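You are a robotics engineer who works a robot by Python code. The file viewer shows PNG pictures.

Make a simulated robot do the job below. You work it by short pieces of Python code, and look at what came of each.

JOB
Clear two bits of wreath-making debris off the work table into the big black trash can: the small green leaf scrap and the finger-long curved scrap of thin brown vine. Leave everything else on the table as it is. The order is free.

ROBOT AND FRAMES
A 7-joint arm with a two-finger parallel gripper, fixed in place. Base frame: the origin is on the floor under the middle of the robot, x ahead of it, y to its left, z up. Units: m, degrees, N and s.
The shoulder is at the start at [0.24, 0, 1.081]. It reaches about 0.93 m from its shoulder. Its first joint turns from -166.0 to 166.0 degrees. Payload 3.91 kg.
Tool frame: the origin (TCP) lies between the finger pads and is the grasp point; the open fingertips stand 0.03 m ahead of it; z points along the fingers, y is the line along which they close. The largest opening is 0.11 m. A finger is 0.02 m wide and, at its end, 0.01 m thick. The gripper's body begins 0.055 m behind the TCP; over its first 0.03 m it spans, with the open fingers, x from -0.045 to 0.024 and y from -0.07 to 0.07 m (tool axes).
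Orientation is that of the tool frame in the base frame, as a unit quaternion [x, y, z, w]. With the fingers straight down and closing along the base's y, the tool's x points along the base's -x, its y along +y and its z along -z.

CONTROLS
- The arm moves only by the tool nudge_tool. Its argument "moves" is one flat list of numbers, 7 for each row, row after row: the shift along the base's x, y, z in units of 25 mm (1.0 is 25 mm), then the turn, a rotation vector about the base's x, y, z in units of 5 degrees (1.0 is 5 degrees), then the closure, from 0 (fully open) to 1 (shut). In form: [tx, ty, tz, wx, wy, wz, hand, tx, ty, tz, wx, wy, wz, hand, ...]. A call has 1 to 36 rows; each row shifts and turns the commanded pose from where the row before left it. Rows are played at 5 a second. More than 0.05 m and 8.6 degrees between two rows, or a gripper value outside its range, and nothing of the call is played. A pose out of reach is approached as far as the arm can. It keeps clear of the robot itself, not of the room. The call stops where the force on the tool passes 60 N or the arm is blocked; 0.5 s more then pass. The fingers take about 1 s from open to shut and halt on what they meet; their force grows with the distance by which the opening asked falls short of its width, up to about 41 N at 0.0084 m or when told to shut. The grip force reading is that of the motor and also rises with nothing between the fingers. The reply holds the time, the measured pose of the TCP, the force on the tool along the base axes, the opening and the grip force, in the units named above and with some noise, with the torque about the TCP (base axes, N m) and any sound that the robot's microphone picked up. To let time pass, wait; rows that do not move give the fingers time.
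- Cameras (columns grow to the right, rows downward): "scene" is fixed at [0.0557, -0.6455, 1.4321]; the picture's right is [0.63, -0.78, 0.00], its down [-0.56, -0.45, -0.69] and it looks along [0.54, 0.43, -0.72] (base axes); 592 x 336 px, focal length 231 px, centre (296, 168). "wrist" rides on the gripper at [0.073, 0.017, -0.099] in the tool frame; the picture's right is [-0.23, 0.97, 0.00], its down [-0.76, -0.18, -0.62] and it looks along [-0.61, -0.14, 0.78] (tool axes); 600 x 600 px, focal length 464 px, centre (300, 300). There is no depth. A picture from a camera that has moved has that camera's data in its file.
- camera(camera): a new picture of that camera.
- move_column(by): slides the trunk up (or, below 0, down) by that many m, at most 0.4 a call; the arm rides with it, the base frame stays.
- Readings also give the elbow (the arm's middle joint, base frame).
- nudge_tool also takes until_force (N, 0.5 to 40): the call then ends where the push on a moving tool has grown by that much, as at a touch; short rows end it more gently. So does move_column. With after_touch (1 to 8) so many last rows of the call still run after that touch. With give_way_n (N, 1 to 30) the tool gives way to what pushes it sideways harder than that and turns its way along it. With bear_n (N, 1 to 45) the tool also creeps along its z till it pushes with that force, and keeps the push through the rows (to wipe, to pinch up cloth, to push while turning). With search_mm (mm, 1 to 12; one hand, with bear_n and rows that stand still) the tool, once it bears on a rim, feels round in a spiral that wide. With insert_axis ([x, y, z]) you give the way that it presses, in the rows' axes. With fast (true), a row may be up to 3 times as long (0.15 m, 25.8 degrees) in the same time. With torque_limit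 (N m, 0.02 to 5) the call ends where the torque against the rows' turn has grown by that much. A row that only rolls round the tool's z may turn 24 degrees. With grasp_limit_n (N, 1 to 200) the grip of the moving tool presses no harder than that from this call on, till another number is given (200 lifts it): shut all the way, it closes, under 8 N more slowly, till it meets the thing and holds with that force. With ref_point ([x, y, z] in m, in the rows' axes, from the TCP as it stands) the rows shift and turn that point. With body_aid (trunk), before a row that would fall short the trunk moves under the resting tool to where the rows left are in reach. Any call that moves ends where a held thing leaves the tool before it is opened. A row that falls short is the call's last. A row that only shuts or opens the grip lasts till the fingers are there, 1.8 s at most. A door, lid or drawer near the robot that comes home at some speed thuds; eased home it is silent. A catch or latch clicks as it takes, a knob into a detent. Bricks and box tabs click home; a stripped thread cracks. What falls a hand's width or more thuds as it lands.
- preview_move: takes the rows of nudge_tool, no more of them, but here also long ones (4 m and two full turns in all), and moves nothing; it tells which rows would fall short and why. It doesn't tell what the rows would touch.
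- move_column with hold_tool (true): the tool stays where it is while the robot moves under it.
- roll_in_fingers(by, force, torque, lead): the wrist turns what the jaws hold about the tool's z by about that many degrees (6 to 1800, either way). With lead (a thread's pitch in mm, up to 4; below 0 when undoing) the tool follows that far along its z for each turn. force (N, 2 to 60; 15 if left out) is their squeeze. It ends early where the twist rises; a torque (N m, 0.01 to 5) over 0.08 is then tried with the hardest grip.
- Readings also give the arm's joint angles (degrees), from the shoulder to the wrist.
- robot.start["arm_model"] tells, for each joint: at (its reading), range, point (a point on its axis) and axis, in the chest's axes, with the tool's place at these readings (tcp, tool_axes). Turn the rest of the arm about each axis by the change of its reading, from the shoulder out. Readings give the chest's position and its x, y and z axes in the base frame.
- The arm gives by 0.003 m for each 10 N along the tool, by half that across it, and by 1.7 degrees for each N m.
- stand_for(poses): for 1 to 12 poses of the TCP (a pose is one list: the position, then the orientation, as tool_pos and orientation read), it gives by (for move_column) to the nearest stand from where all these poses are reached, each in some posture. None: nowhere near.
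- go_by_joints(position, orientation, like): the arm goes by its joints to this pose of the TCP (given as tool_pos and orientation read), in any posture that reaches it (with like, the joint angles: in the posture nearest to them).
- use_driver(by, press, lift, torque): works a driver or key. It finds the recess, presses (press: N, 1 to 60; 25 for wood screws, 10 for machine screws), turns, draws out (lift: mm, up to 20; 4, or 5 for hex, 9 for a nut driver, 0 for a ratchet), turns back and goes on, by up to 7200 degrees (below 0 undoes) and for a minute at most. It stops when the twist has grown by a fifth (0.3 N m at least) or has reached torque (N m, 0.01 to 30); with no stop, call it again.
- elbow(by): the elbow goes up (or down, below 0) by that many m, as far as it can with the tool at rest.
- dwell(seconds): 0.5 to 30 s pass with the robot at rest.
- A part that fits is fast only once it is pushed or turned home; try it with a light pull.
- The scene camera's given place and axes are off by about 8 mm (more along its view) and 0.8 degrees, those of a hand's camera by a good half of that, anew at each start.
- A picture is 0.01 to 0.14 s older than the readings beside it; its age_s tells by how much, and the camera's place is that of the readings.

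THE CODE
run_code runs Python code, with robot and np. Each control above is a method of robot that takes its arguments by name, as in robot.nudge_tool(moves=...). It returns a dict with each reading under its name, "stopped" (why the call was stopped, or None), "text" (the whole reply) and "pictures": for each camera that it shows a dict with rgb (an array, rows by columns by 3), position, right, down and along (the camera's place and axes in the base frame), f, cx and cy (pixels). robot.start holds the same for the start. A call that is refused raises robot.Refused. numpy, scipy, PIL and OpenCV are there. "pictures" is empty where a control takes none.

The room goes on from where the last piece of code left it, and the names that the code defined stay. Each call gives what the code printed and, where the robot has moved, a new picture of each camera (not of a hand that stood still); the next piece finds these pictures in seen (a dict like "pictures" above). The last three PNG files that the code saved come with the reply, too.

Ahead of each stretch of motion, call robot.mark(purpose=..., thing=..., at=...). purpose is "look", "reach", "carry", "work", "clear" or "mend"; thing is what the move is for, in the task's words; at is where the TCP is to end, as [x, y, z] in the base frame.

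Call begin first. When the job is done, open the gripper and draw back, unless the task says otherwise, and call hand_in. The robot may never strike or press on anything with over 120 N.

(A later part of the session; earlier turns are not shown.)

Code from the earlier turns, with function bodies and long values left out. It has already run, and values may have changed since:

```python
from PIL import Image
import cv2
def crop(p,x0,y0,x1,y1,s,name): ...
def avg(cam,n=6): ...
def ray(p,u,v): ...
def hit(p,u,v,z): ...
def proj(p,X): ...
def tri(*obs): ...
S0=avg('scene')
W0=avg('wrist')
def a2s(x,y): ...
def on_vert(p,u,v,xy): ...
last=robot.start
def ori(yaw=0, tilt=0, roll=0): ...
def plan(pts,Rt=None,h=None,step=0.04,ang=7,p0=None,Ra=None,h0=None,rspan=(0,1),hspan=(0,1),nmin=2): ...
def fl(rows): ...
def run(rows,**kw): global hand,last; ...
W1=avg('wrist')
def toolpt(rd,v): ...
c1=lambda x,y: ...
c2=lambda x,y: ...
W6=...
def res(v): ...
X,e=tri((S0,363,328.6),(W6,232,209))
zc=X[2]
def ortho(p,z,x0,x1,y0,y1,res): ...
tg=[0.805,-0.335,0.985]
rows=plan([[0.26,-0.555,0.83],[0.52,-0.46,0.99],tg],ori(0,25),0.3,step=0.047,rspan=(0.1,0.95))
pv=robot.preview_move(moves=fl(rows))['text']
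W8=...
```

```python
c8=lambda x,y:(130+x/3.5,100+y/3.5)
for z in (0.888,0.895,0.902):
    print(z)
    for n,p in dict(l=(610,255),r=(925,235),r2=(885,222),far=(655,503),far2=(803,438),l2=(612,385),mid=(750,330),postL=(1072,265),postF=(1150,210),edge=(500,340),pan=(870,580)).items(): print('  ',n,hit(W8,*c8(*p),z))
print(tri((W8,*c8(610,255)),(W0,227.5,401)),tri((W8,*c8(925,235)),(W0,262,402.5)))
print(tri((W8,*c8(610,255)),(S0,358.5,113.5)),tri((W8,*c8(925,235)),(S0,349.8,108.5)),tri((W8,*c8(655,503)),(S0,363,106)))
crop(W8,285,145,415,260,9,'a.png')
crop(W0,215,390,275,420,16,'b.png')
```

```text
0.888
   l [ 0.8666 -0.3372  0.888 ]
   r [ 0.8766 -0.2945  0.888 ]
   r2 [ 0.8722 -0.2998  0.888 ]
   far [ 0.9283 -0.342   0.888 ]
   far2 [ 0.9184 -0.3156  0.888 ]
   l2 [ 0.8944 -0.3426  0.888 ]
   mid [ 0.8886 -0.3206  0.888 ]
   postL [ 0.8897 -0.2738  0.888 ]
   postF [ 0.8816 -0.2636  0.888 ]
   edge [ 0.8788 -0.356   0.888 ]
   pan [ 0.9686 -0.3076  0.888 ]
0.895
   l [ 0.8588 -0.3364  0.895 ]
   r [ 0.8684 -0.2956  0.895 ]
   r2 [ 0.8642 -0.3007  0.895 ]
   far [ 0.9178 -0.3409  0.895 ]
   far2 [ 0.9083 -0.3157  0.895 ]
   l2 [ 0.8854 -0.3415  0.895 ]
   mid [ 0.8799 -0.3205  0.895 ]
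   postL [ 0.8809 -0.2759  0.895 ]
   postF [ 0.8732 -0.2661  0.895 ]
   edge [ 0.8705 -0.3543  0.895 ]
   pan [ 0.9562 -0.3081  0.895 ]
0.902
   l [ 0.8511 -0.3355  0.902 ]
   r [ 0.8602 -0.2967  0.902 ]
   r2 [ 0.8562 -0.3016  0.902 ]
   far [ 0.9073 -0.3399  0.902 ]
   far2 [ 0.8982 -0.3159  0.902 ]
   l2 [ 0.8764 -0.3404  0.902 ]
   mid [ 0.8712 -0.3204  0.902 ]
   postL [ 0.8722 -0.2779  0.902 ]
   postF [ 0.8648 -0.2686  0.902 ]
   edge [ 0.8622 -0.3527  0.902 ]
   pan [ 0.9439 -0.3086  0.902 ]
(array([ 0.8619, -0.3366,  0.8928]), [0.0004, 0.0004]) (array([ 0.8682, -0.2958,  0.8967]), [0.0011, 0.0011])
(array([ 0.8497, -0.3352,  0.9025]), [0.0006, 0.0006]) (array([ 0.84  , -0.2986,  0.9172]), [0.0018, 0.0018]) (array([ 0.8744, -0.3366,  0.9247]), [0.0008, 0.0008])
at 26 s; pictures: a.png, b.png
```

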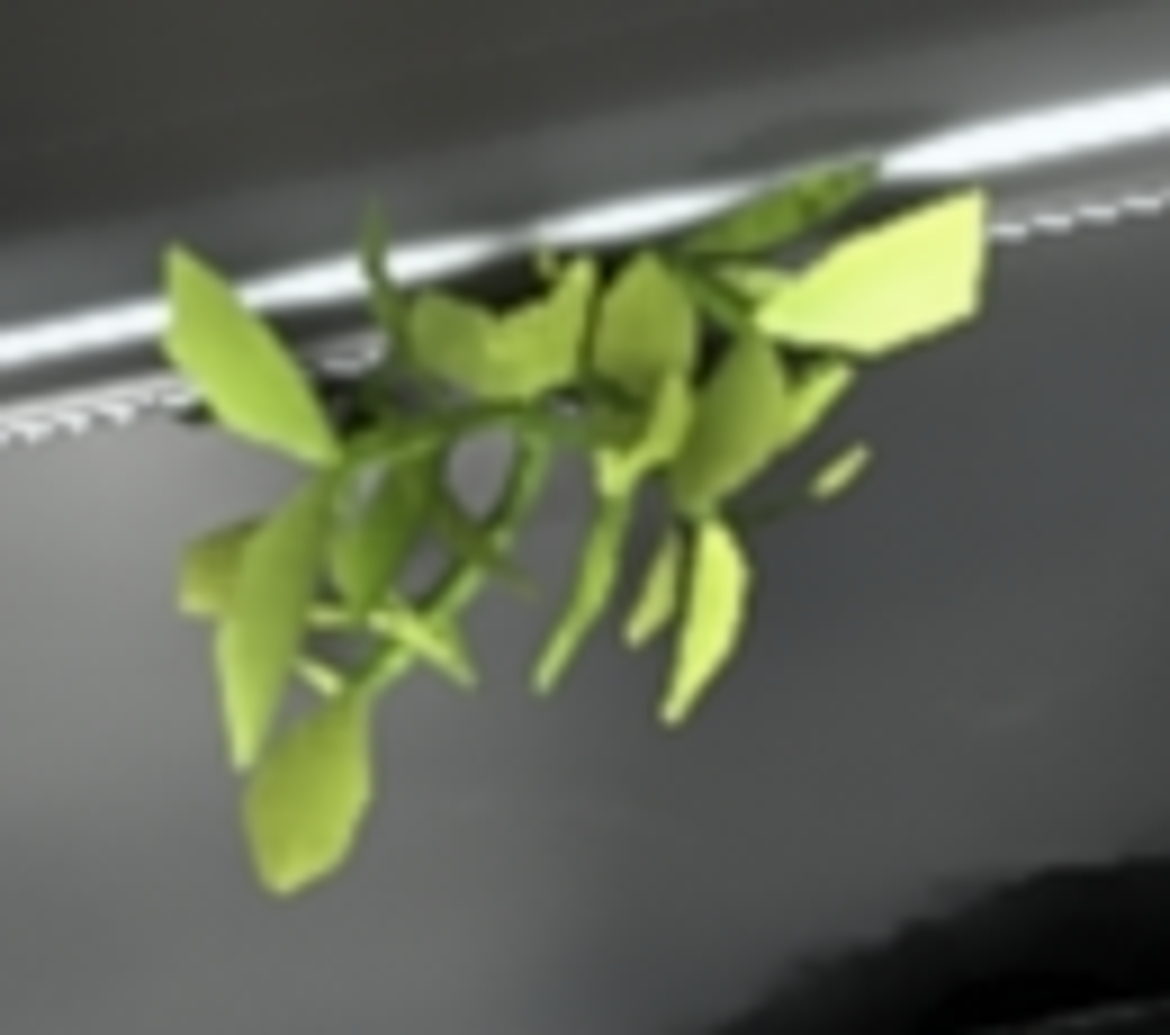

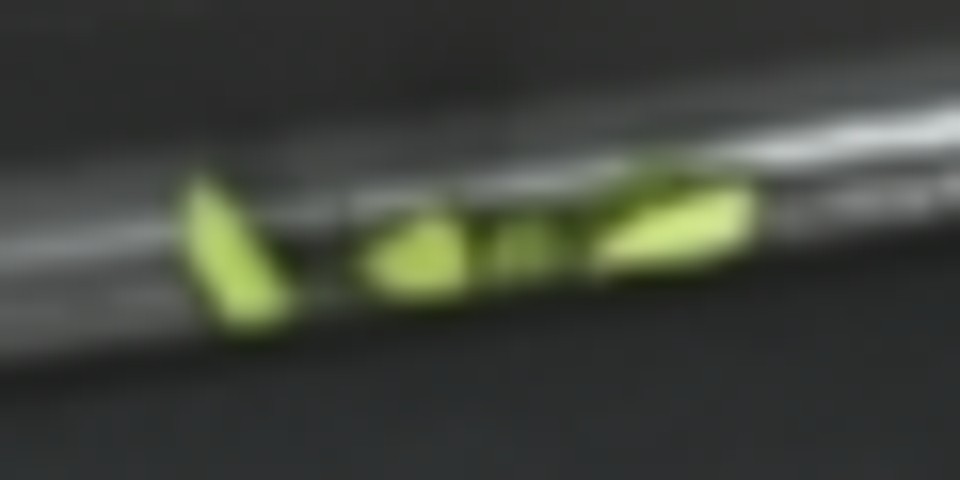

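```python
tg=[0.841,-0.3205,0.948]
rows=plan(tg,ori(0,42),0.48,step=0.02,ang=5)
pv=robot.preview_move(moves=fl(np.vstack([rows,[[0.027/.025,0,-0.03/.025,0,0,0,0.48]]])))['text'];print(len(rows),pv)
if 'every row is in reach' in pv:
    robot.mark(purpose="reach",thing="small green leaf scrap",at=tg)
    run(rows)
    W9=avg('wrist');S9=avg('scene');L9=last
    crop(W9,180,110,480,360,4,'a.png');crop(S9,270,0,450,150,7,'b.png')
```

```text
6 every row is in reach
clock: 28.0
tool_pos: [0.8418, -0.3203, 0.9503]
orientation: [-0.001, 0.934, -0.003, 0.357]
ft_force: [0.1, -0.2, -0.3]
ft_torque: [0.0, -0.01, -0.01]
finger_gap: 0.0575
grip_force: 0.0
joint angles: [-8.4, 106.3, 103.8, 88.8, -63.8, -71.1, -88.9]
elbow: [0.5881, 0.0173, 1.1732]
joints allow a turn about the tool's z of: [260.0, -170.0]
trunk travel left (down, up): [-0.595, 0.087]
chest position: [0.1394, 0.0004, 1.0814]
chest axes: [[1.0, 0.0, -0.0001], [0.0, 1.0, 0.0], [0.0001, 0.0, 1.0]]
at 28 s; pictures: scene, wrist, a.png, b.png
```

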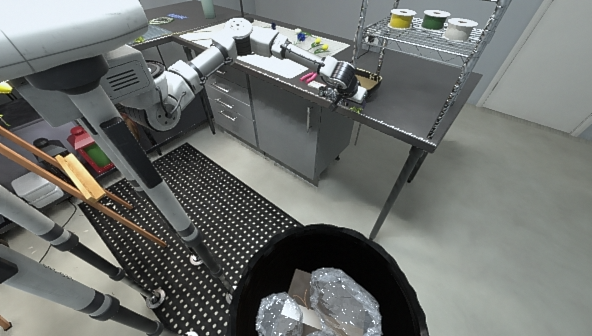

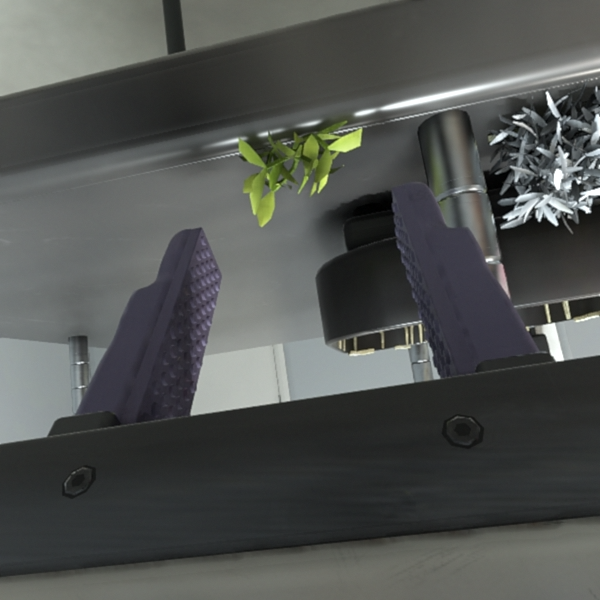

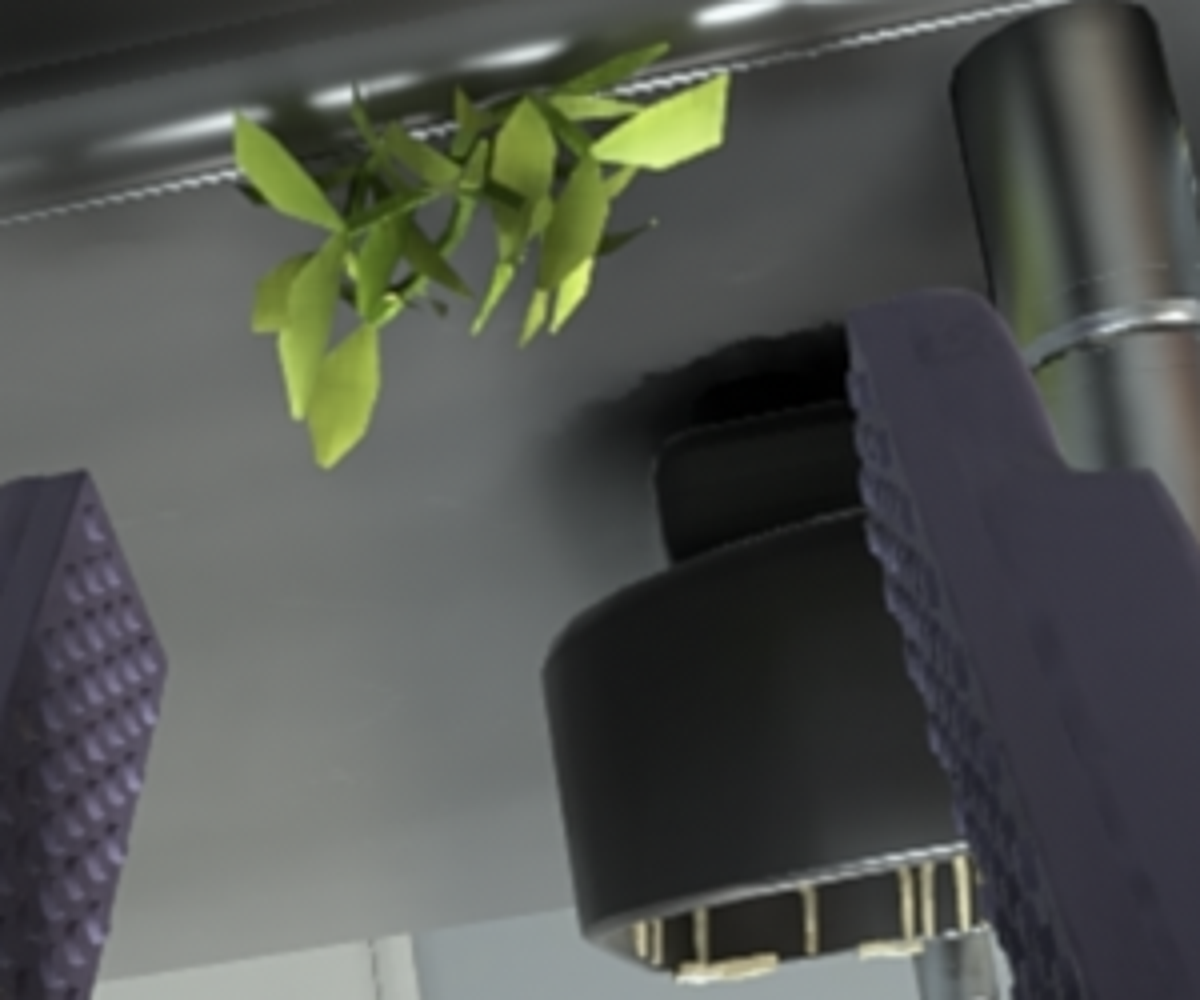

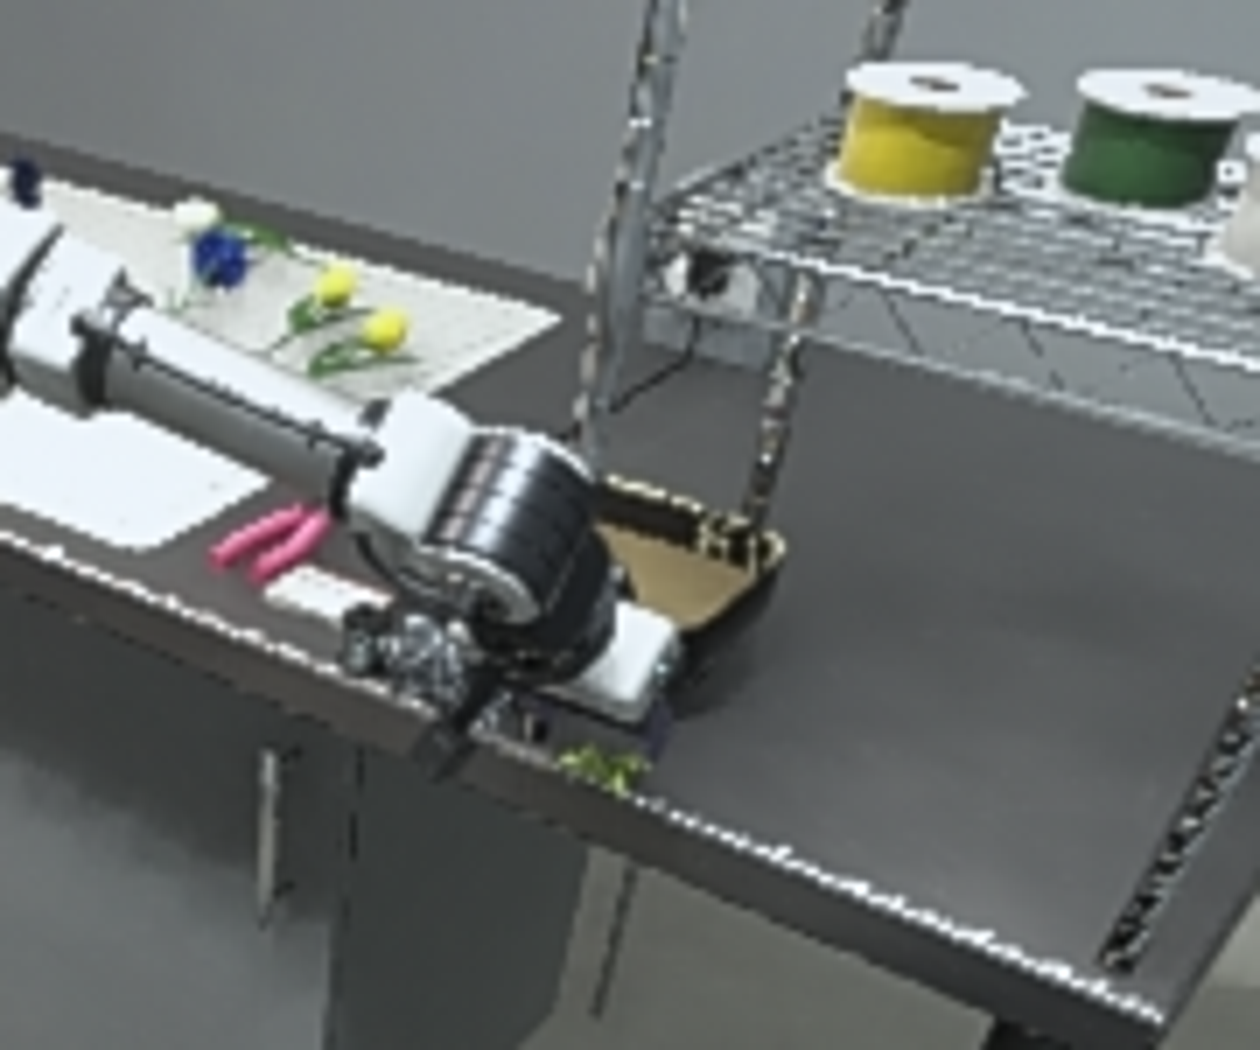

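```python
d8=lambda x,y:(285+x/9,145+y/9); c9=lambda x,y:(180+x/4,110+y/4)
prs=dict(l=((172,245),(238,113)),r=((985,190),(728,73)),r2=((878,160),(668,45)),far=((283,895),(325,468)),l3=((242,768),(298,420)),node=((335,462),(343,230)),f2=((670,722),(553,333)),f3=((540,692),(475,336)),f4=((635,645),(521,346)),l2=((182,608),(253,330)),rb=((758,325),(590,152)),m=((472,688),(470,295)))
for n,(a,b) in prs.items(): print(n,tri((W8,*d8(*a)),(W9,*c9(*b))))
print('post',hit(W9,*c9(950,80),0.888),hit(W9,*c9(1070,2),0.888),'edge',hit(W9,*c9(100,200),0.888))
Rg=ori(0,42);G=np.array([0.868,-0.3205,0.9185])
ims=[]
for W in (W8,W9):
    im=cv2.resize(np.asarray(W['rgb']).astype(np.uint8),None,fx=3,fy=3,interpolation=cv2.INTER_CUBIC)
    for s in(1,-1):
        for off,col in((0.02875,(255,0,0)),(0.03875,(0,255,255))):
            pts=np.array([proj(W,G+Rg.apply([x,s*off,z]))+[2,3] for x,z in((.01,.005),(.01,.03),(-.01,.03),(-.01,.005))])
            cv2.polylines(im,[(pts*3).astype(np.int32)],True,col,1)
    ims.append(im[270:870,500:1550])
Image.fromarray(np.vstack(ims)).save('a.png')
```

```text
l (array([ 0.8664, -0.3369,  0.888 ]), [0.0004, 0.0004])
r (array([ 0.8716, -0.2946,  0.8918]), [0.0004, 0.0004])
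r2 (array([ 0.8729, -0.2993,  0.8871]), [0.0006, 0.0006])
far (array([ 0.8925, -0.3388,  0.9122]), [0.0001, 0.0001])
l3 (array([ 0.882 , -0.3387,  0.9108]), [0.0003, 0.0003])
node (array([ 0.8775, -0.331 ,  0.8953]), [0.0002, 0.0002])
f2 (array([ 0.9037, -0.3154,  0.8984]), [0.0004, 0.0004])
f3 (array([ 0.8947, -0.3225,  0.9008]), [0.0004, 0.0004])
f4 (array([ 0.8819, -0.3169,  0.9082]), [0.0003, 0.0003])
l2 (array([ 0.8763, -0.3403,  0.9037]), [0.0001, 0.0001])
rb (array([ 0.8751, -0.3074,  0.8944]), [0.0003, 0.0003])
m (array([ 0.9105, -0.3255,  0.8888]), [0.0018, 0.0018])
post [ 0.8891 -0.2731  0.888 ] [ 0.8798 -0.2632  0.888 ] edge [ 0.876 -0.353  0.888]
at 28 s; pictures: a.png
```

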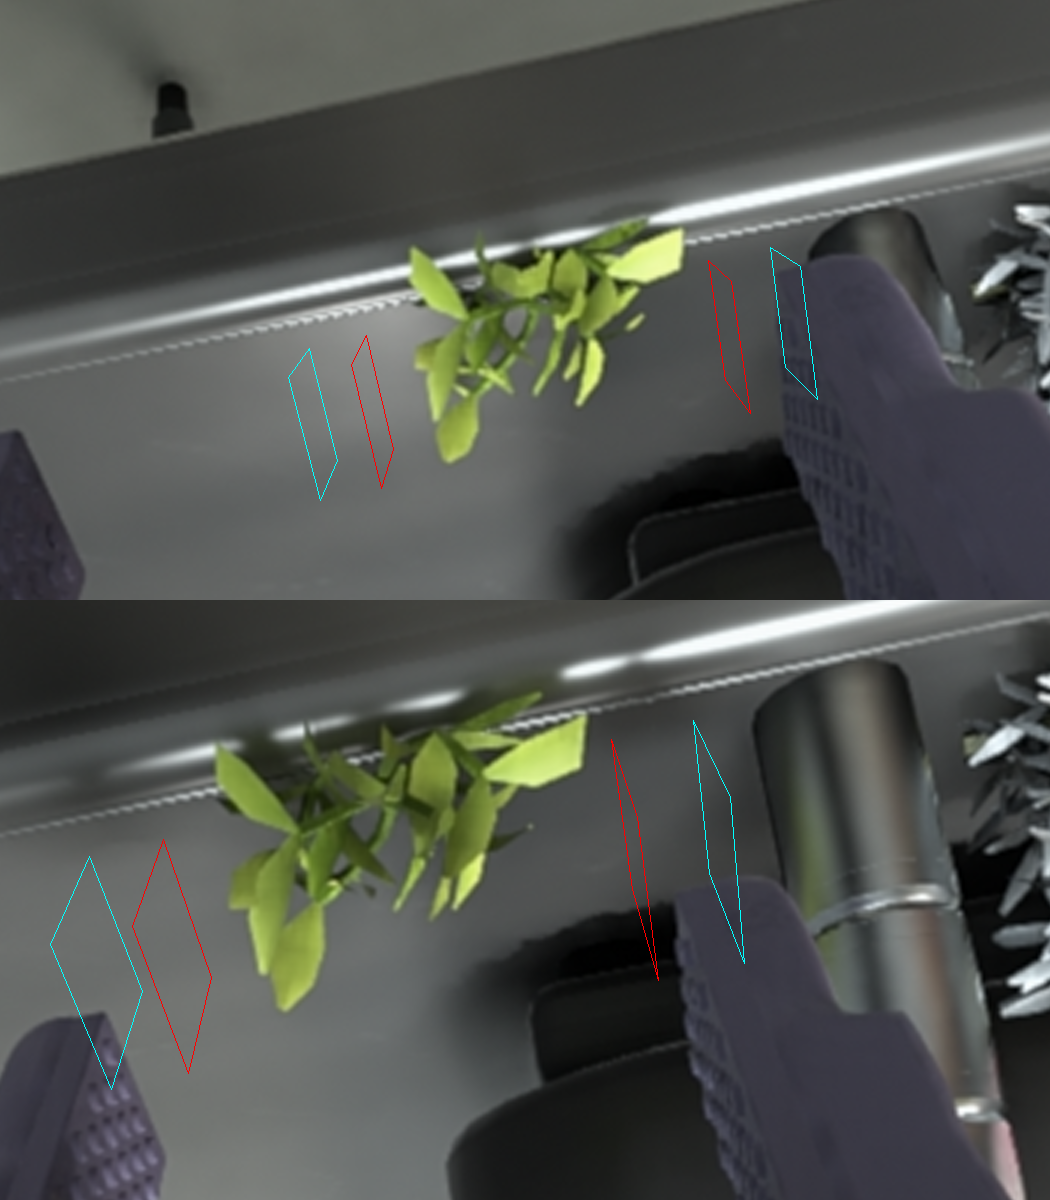

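```python
tg=[0.8672,-0.3205,0.9188]
robot.mark(purpose="reach",thing="small green leaf scrap",at=tg)
run(plan(tg,ori(0,42),step=0.007),until_force=3)
print('low corner',toolpt(last,[0.01,0,0.03]))
Wa=avg('wrist',2);crop(Wa,160,110,480,360,3,'a.png')
if not last['stopped'] and abs(last['tool_pos'][2]-tg[2])<0.002:
    run([[0,0,0,0,0,0,1.0]],grasp_limit_n=7)
    Wb=avg('wrist',3);crop(Wb,160,110,480,360,3,'b.png')
```

```text
clock: 30.5
tool_pos: [0.8657, -0.3195, 0.9189]
orientation: [0.0, 0.933, 0.001, 0.359]
ft_force: [-0.3, -0.1, -0.8]
ft_torque: [0.03, -0.01, -0.01]
finger_gap: 0.0575
grip_force: 0.1
joint angles: [-6.7, 102.2, 105.8, 83.5, -60.7, -68.6, -87.2]
elbow: [0.5933, 0.0102, 1.1462]
joints allow a turn about the tool's z of: [260.0, -150.0]
trunk travel left (down, up): [-0.595, 0.087]
chest position: [0.1393, 0.0004, 1.0814]
chest axes: [[1.0, 0.0, 0.0], [0.0, 1.0, 0.0], [0.0, 0.0, 1.0]]
low corner [ 0.8784 -0.3194  0.8899]
clock: 33.3
tool_pos: [0.8658, -0.3195, 0.9188]
orientation: [0.0, 0.933, 0.001, 0.359]
ft_force: [-0.5, 0.3, 0.6]
mean force: [-0.04, -0.08, -0.2]
ft_torque: [0.03, 0.0, -0.02]
finger_gap: 0.0231
grip_force: 9.4
joint angles: [-6.7, 102.2, 105.8, 83.5, -60.7, -68.6, -87.2]
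elbow: [0.5933, 0.0102, 1.1462]
joints allow a turn about the tool's z of: [260.0, -150.0]
trunk travel left (down, up): [-0.595, 0.087]
chest position: [0.1393, 0.0004, 1.0814]
chest axes: [[1.0, 0.0, 0.0], [0.0, 1.0, 0.0], [0.0, 0.0, 1.0]]
at 33 s; pictures: scene, wrist, a.png, b.png
```

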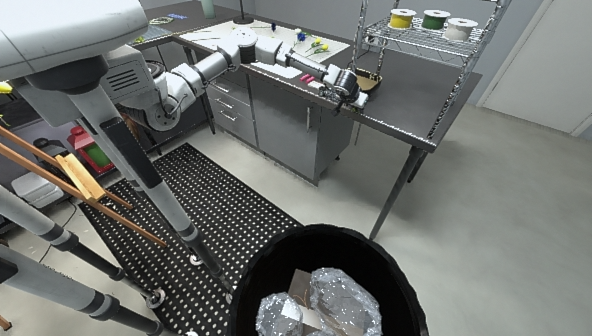

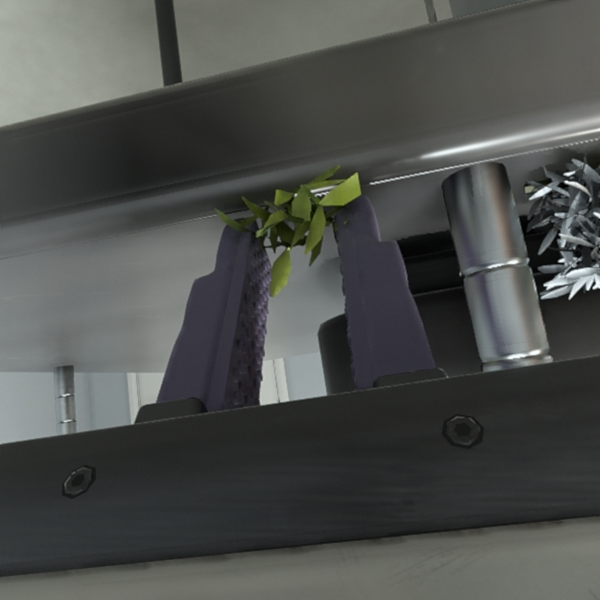

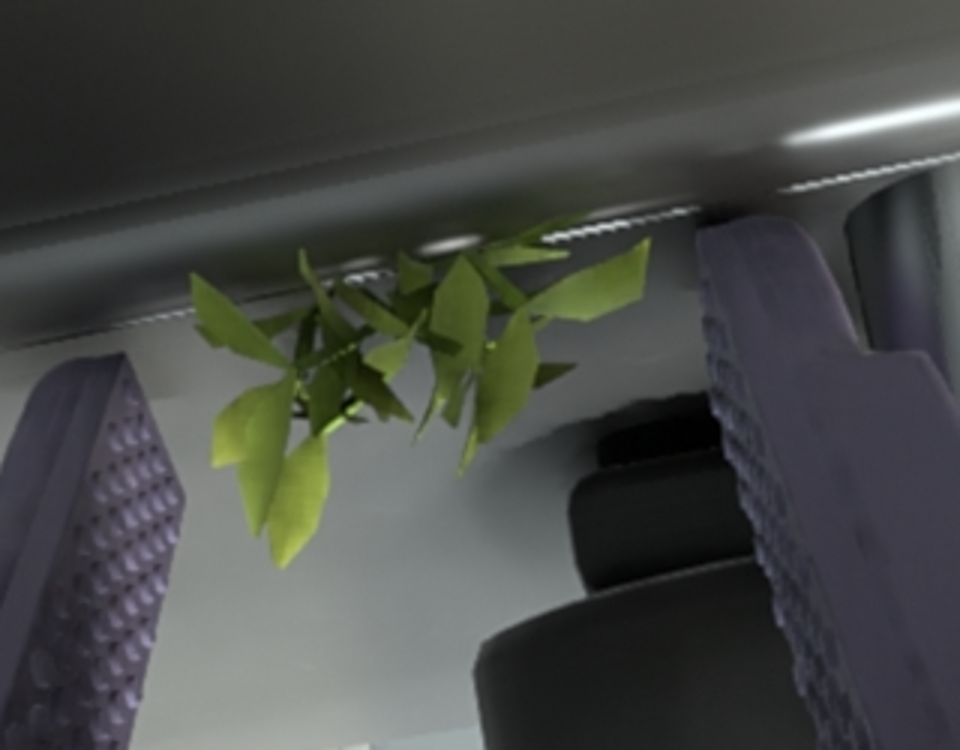

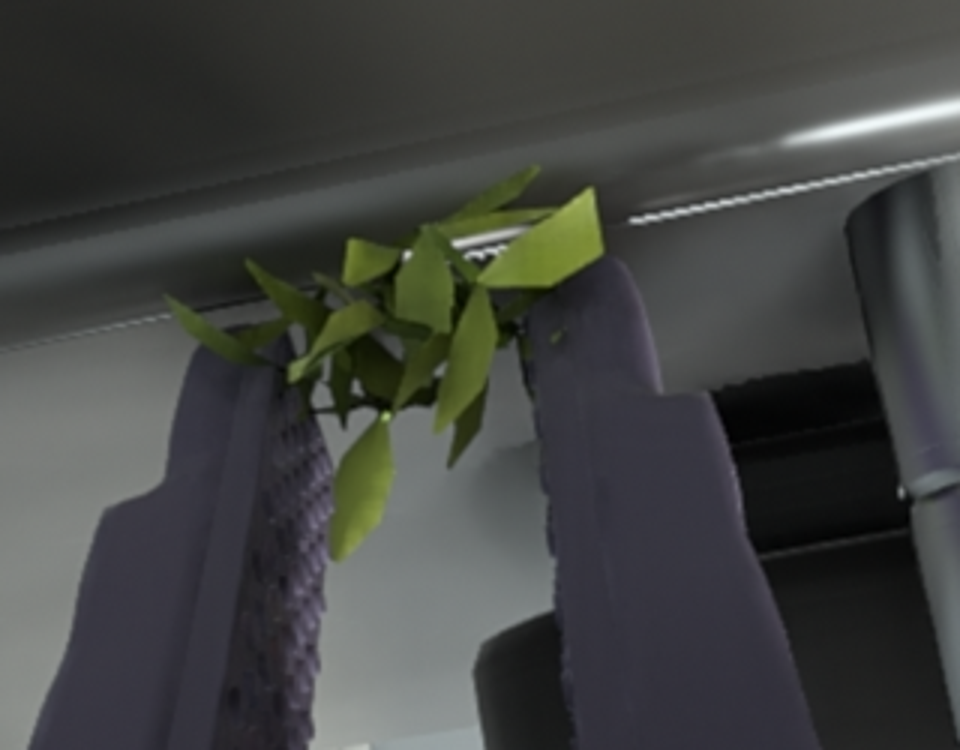

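```python
tg=[0.865,-0.321,0.945]
robot.mark(purpose="carry",thing="small green leaf scrap",at=tg)
run(plan(tg,step=0.012))
Wc=avg('wrist',3);crop(Wc,160,110,480,360,3,'b.png')
```

```text
clock: 34.6
tool_pos: [0.8652, -0.3216, 0.943]
orientation: [0.0, 0.933, 0.001, 0.359]
ft_force: [-0.7, -0.5, -0.1]
ft_torque: [0.01, 0.0, 0.0]
finger_gap: 0.023
grip_force: 9.4
joint angles: [-6.6, 104.7, 104.7, 83.3, -63.5, -69.4, -85.7]
elbow: [0.5922, 0.007, 1.1645]
joints allow a turn about the tool's z of: [260.0, -160.0]
trunk travel left (down, up): [-0.595, 0.087]
chest position: [0.1397, -0.0004, 1.0807]
chest axes: [[1.0, 0.0, 0.0], [0.0, 1.0, 0.0], [0.0, 0.0, 1.0]]
at 35 s; pictures: scene, wrist, b.png
```

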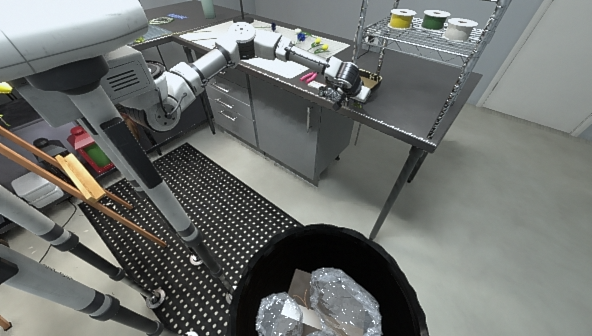

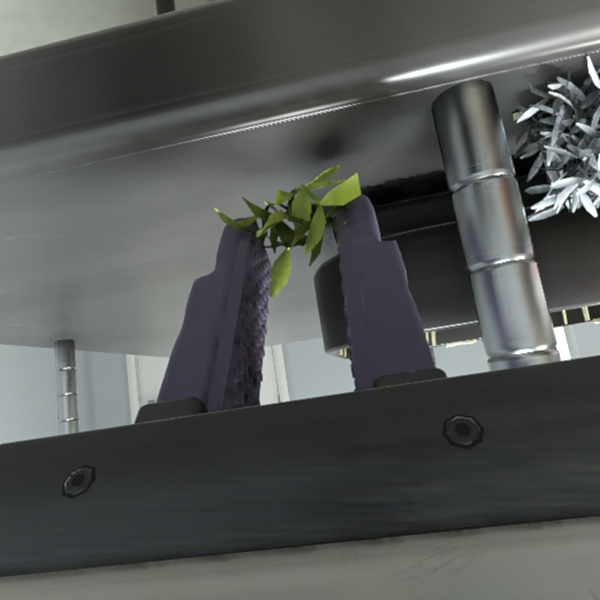

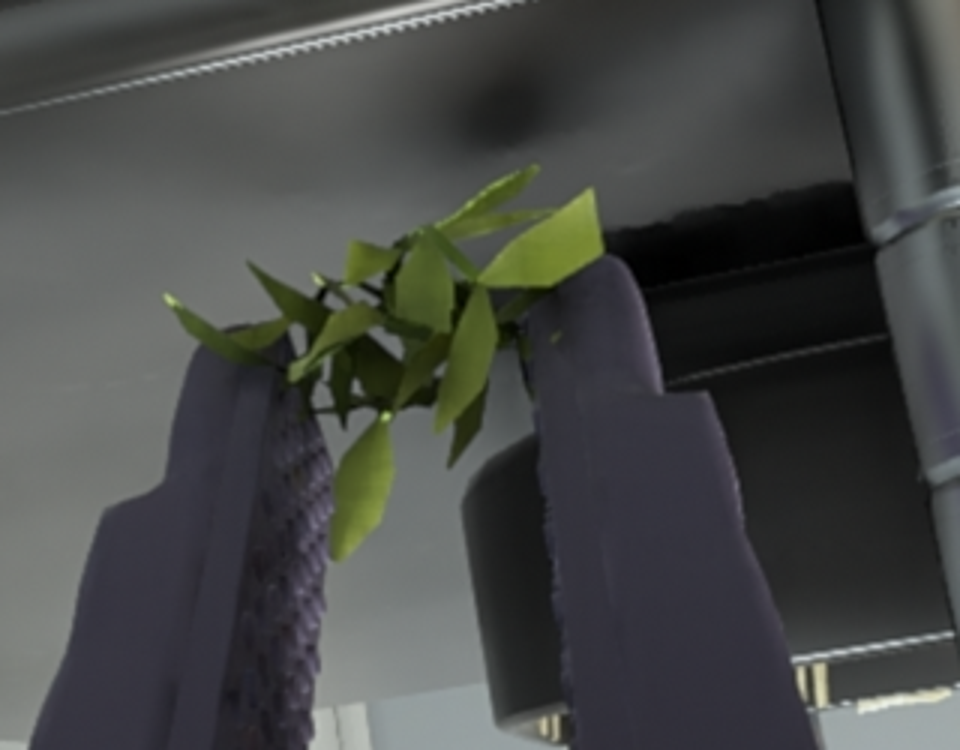

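```python
tg=[0.218,-0.575,0.71]
rows=plan([[0.78,-0.335,0.965],[0.52,-0.46,0.955],[0.26,-0.565,0.84],tg],ori(-60,0),step=0.042,rspan=(0.1,0.85))
pv=robot.preview_move(moves=fl(rows))['text'];print(len(rows),pv)
if 'every row is in reach' in pv:
    robot.mark(purpose="carry",thing="small green leaf scrap",at=tg)
    run(rows)
```

```text
25 every row is in reach
clock: 40.1
tool_pos: [0.219, -0.5761, 0.7124]
orientation: [0.5, 0.866, 0.0, 0.0]
ft_force: [-0.2, 0.0, -0.3]
ft_torque: [-0.04, 0.01, 0.01]
finger_gap: 0.023
grip_force: 9.8
joint angles: [51.7, 80.1, 102.7, 79.4, -82.4, -75.9, -73.3]
elbow: [0.4305, -0.2966, 1.0114]
joints allow a turn about the tool's z of: [240.0, -100.0]
trunk travel left (down, up): [-0.595, 0.087]
chest position: [0.1405, 0.0006, 1.079]
chest axes: [[1.0, 0.0, 0.0], [0.0, 1.0, -0.0001], [0.0, 0.0001, 1.0]]
at 40 s; pictures: scene, wrist
```

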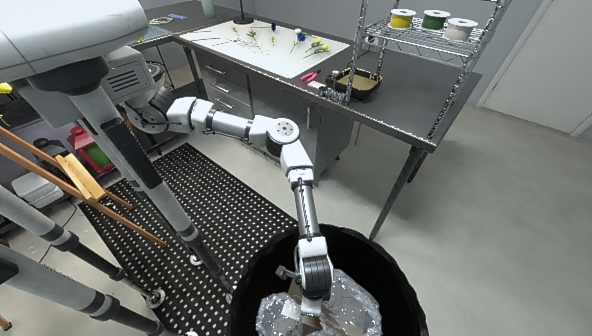

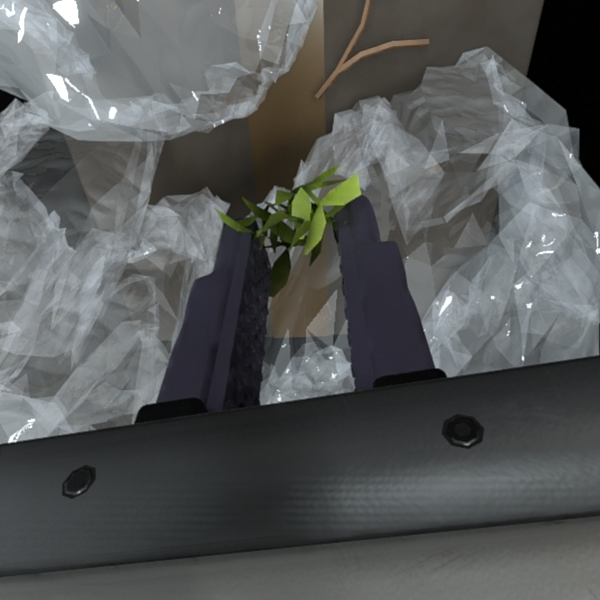

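```python
robot.mark(purpose="clear",thing="small green leaf scrap",at=tg)
run([[0,0,0,0,0,0,0.0]])
```

```text
clock: 41.5
tool_pos: [0.2189, -0.5762, 0.7121]
orientation: [0.5, 0.866, 0.0, 0.0]
ft_force: [-0.3, -1.1, -0.2]
mean force: [0.0, 0.07, -0.01]
ft_torque: [0.03, 0.0, -0.01]
finger_gap: 0.1098
grip_force: 0.0
joint angles: [51.7, 80.1, 102.7, 79.4, -82.3, -75.9, -73.3]
elbow: [0.4305, -0.2966, 1.0114]
joints allow a turn about the tool's z of: [240.0, -100.0]
trunk travel left (down, up): [-0.595, 0.087]
chest position: [0.1405, 0.0006, 1.079]
chest axes: [[1.0, 0.0, 0.0], [0.0, 1.0, 0.0], [0.0, 0.0, 1.0]]
heard: thud
at 42 s; pictures: scene, wrist
```

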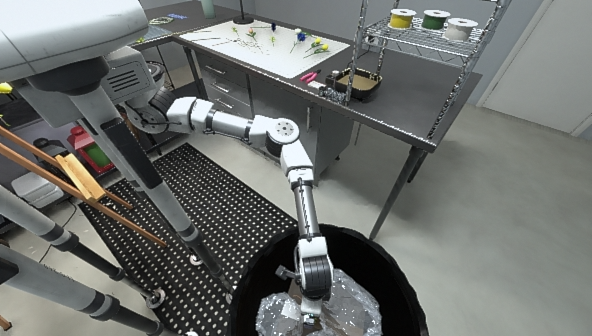

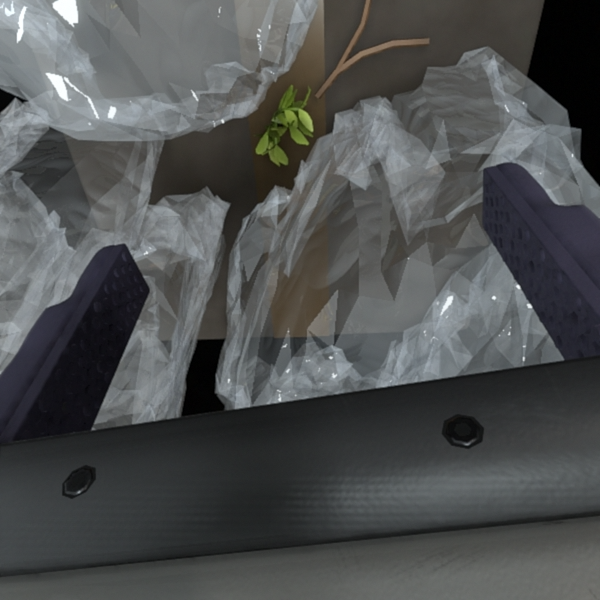

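```python
Sb=avg('scene')
tg=[0.28,-0.53,0.93]
robot.mark(purpose="clear",thing="big black trash can",at=tg)
run(plan(tg,step=0.045))
Se=avg('scene')
f=lambda p:cv2.resize(np.asarray(p['rgb'])[0:150,190:500].astype(np.uint8),None,fx=4,fy=4,interpolation=cv2.INTER_CUBIC)
Image.fromarray(np.vstack([f(S0),f(Sb)])).save('a.png')
crop(Se,240,230,400,336,6,'b.png')
```

```text
clock: 43.5
tool_pos: [0.2816, -0.5295, 0.9297]
orientation: [0.5, 0.866, 0.0, 0.0]
ft_force: [-0.3, -0.6, 0.1]
ft_torque: [0.0, -0.03, 0.02]
finger_gap: 0.1098
grip_force: 0.1
joint angles: [37.1, 97.2, 88.6, 96.1, -97.3, -90.6, -73.4]
elbow: [0.5049, -0.2408, 1.1244]
joints allow a turn about the tool's z of: [240.0, -100.0]
trunk travel left (down, up): [-0.595, 0.087]
chest position: [0.1408, 0.0009, 1.08]
chest axes: [[1.0, 0.0, 0.0001], [0.0, 1.0, 0.0], [-0.0001, 0.0, 1.0]]
at 44 s; pictures: scene, wrist, a.png, b.png
```

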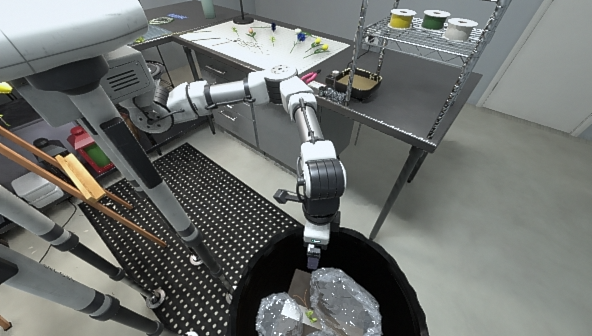

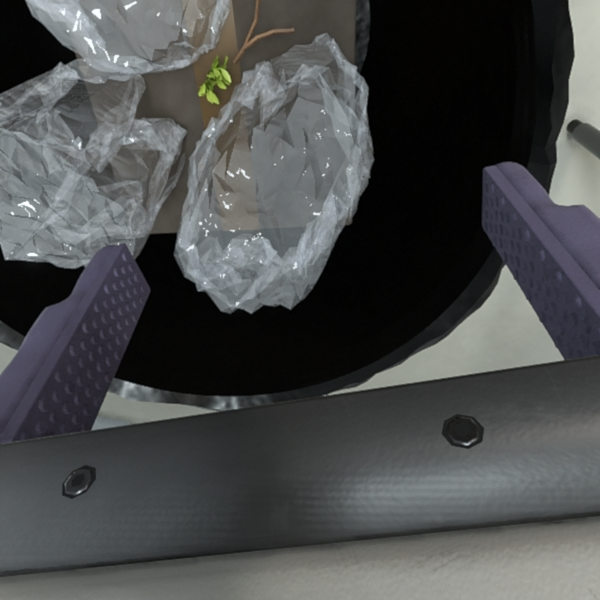

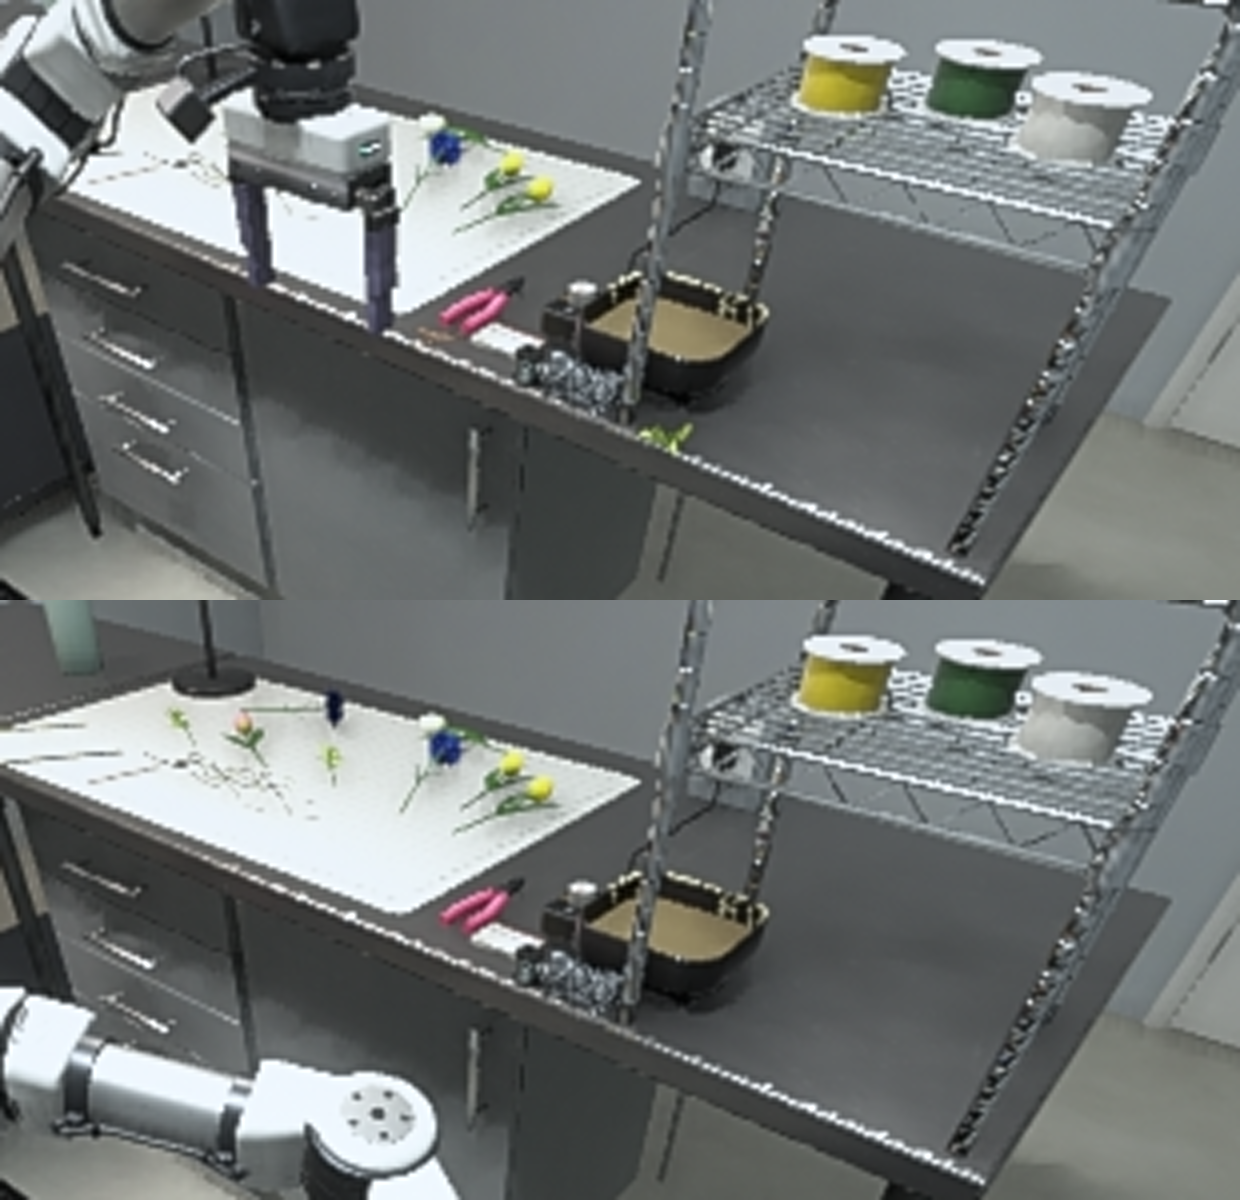

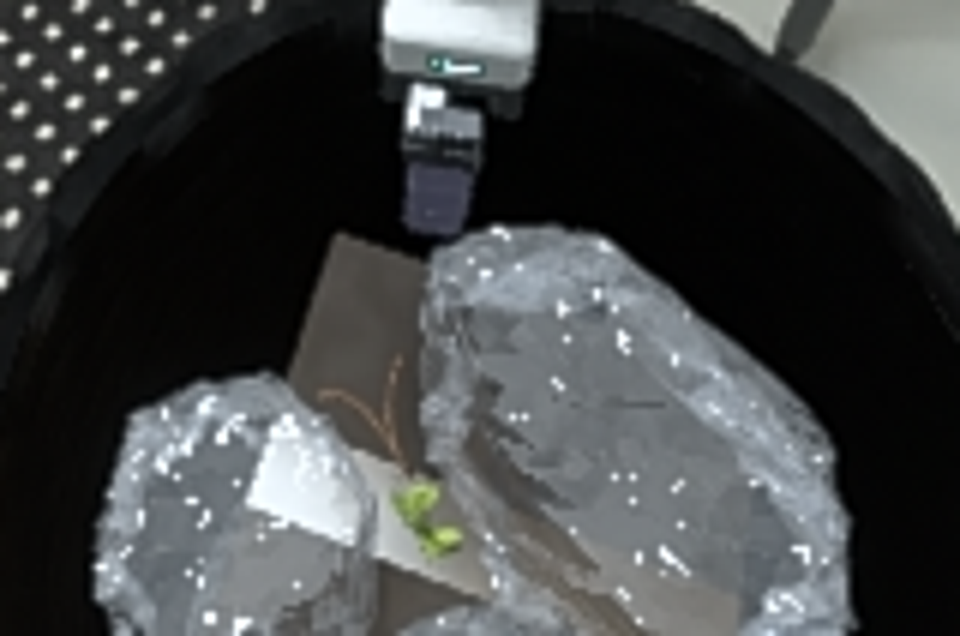

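Request:
hand_in()

```text
Handed in.
```

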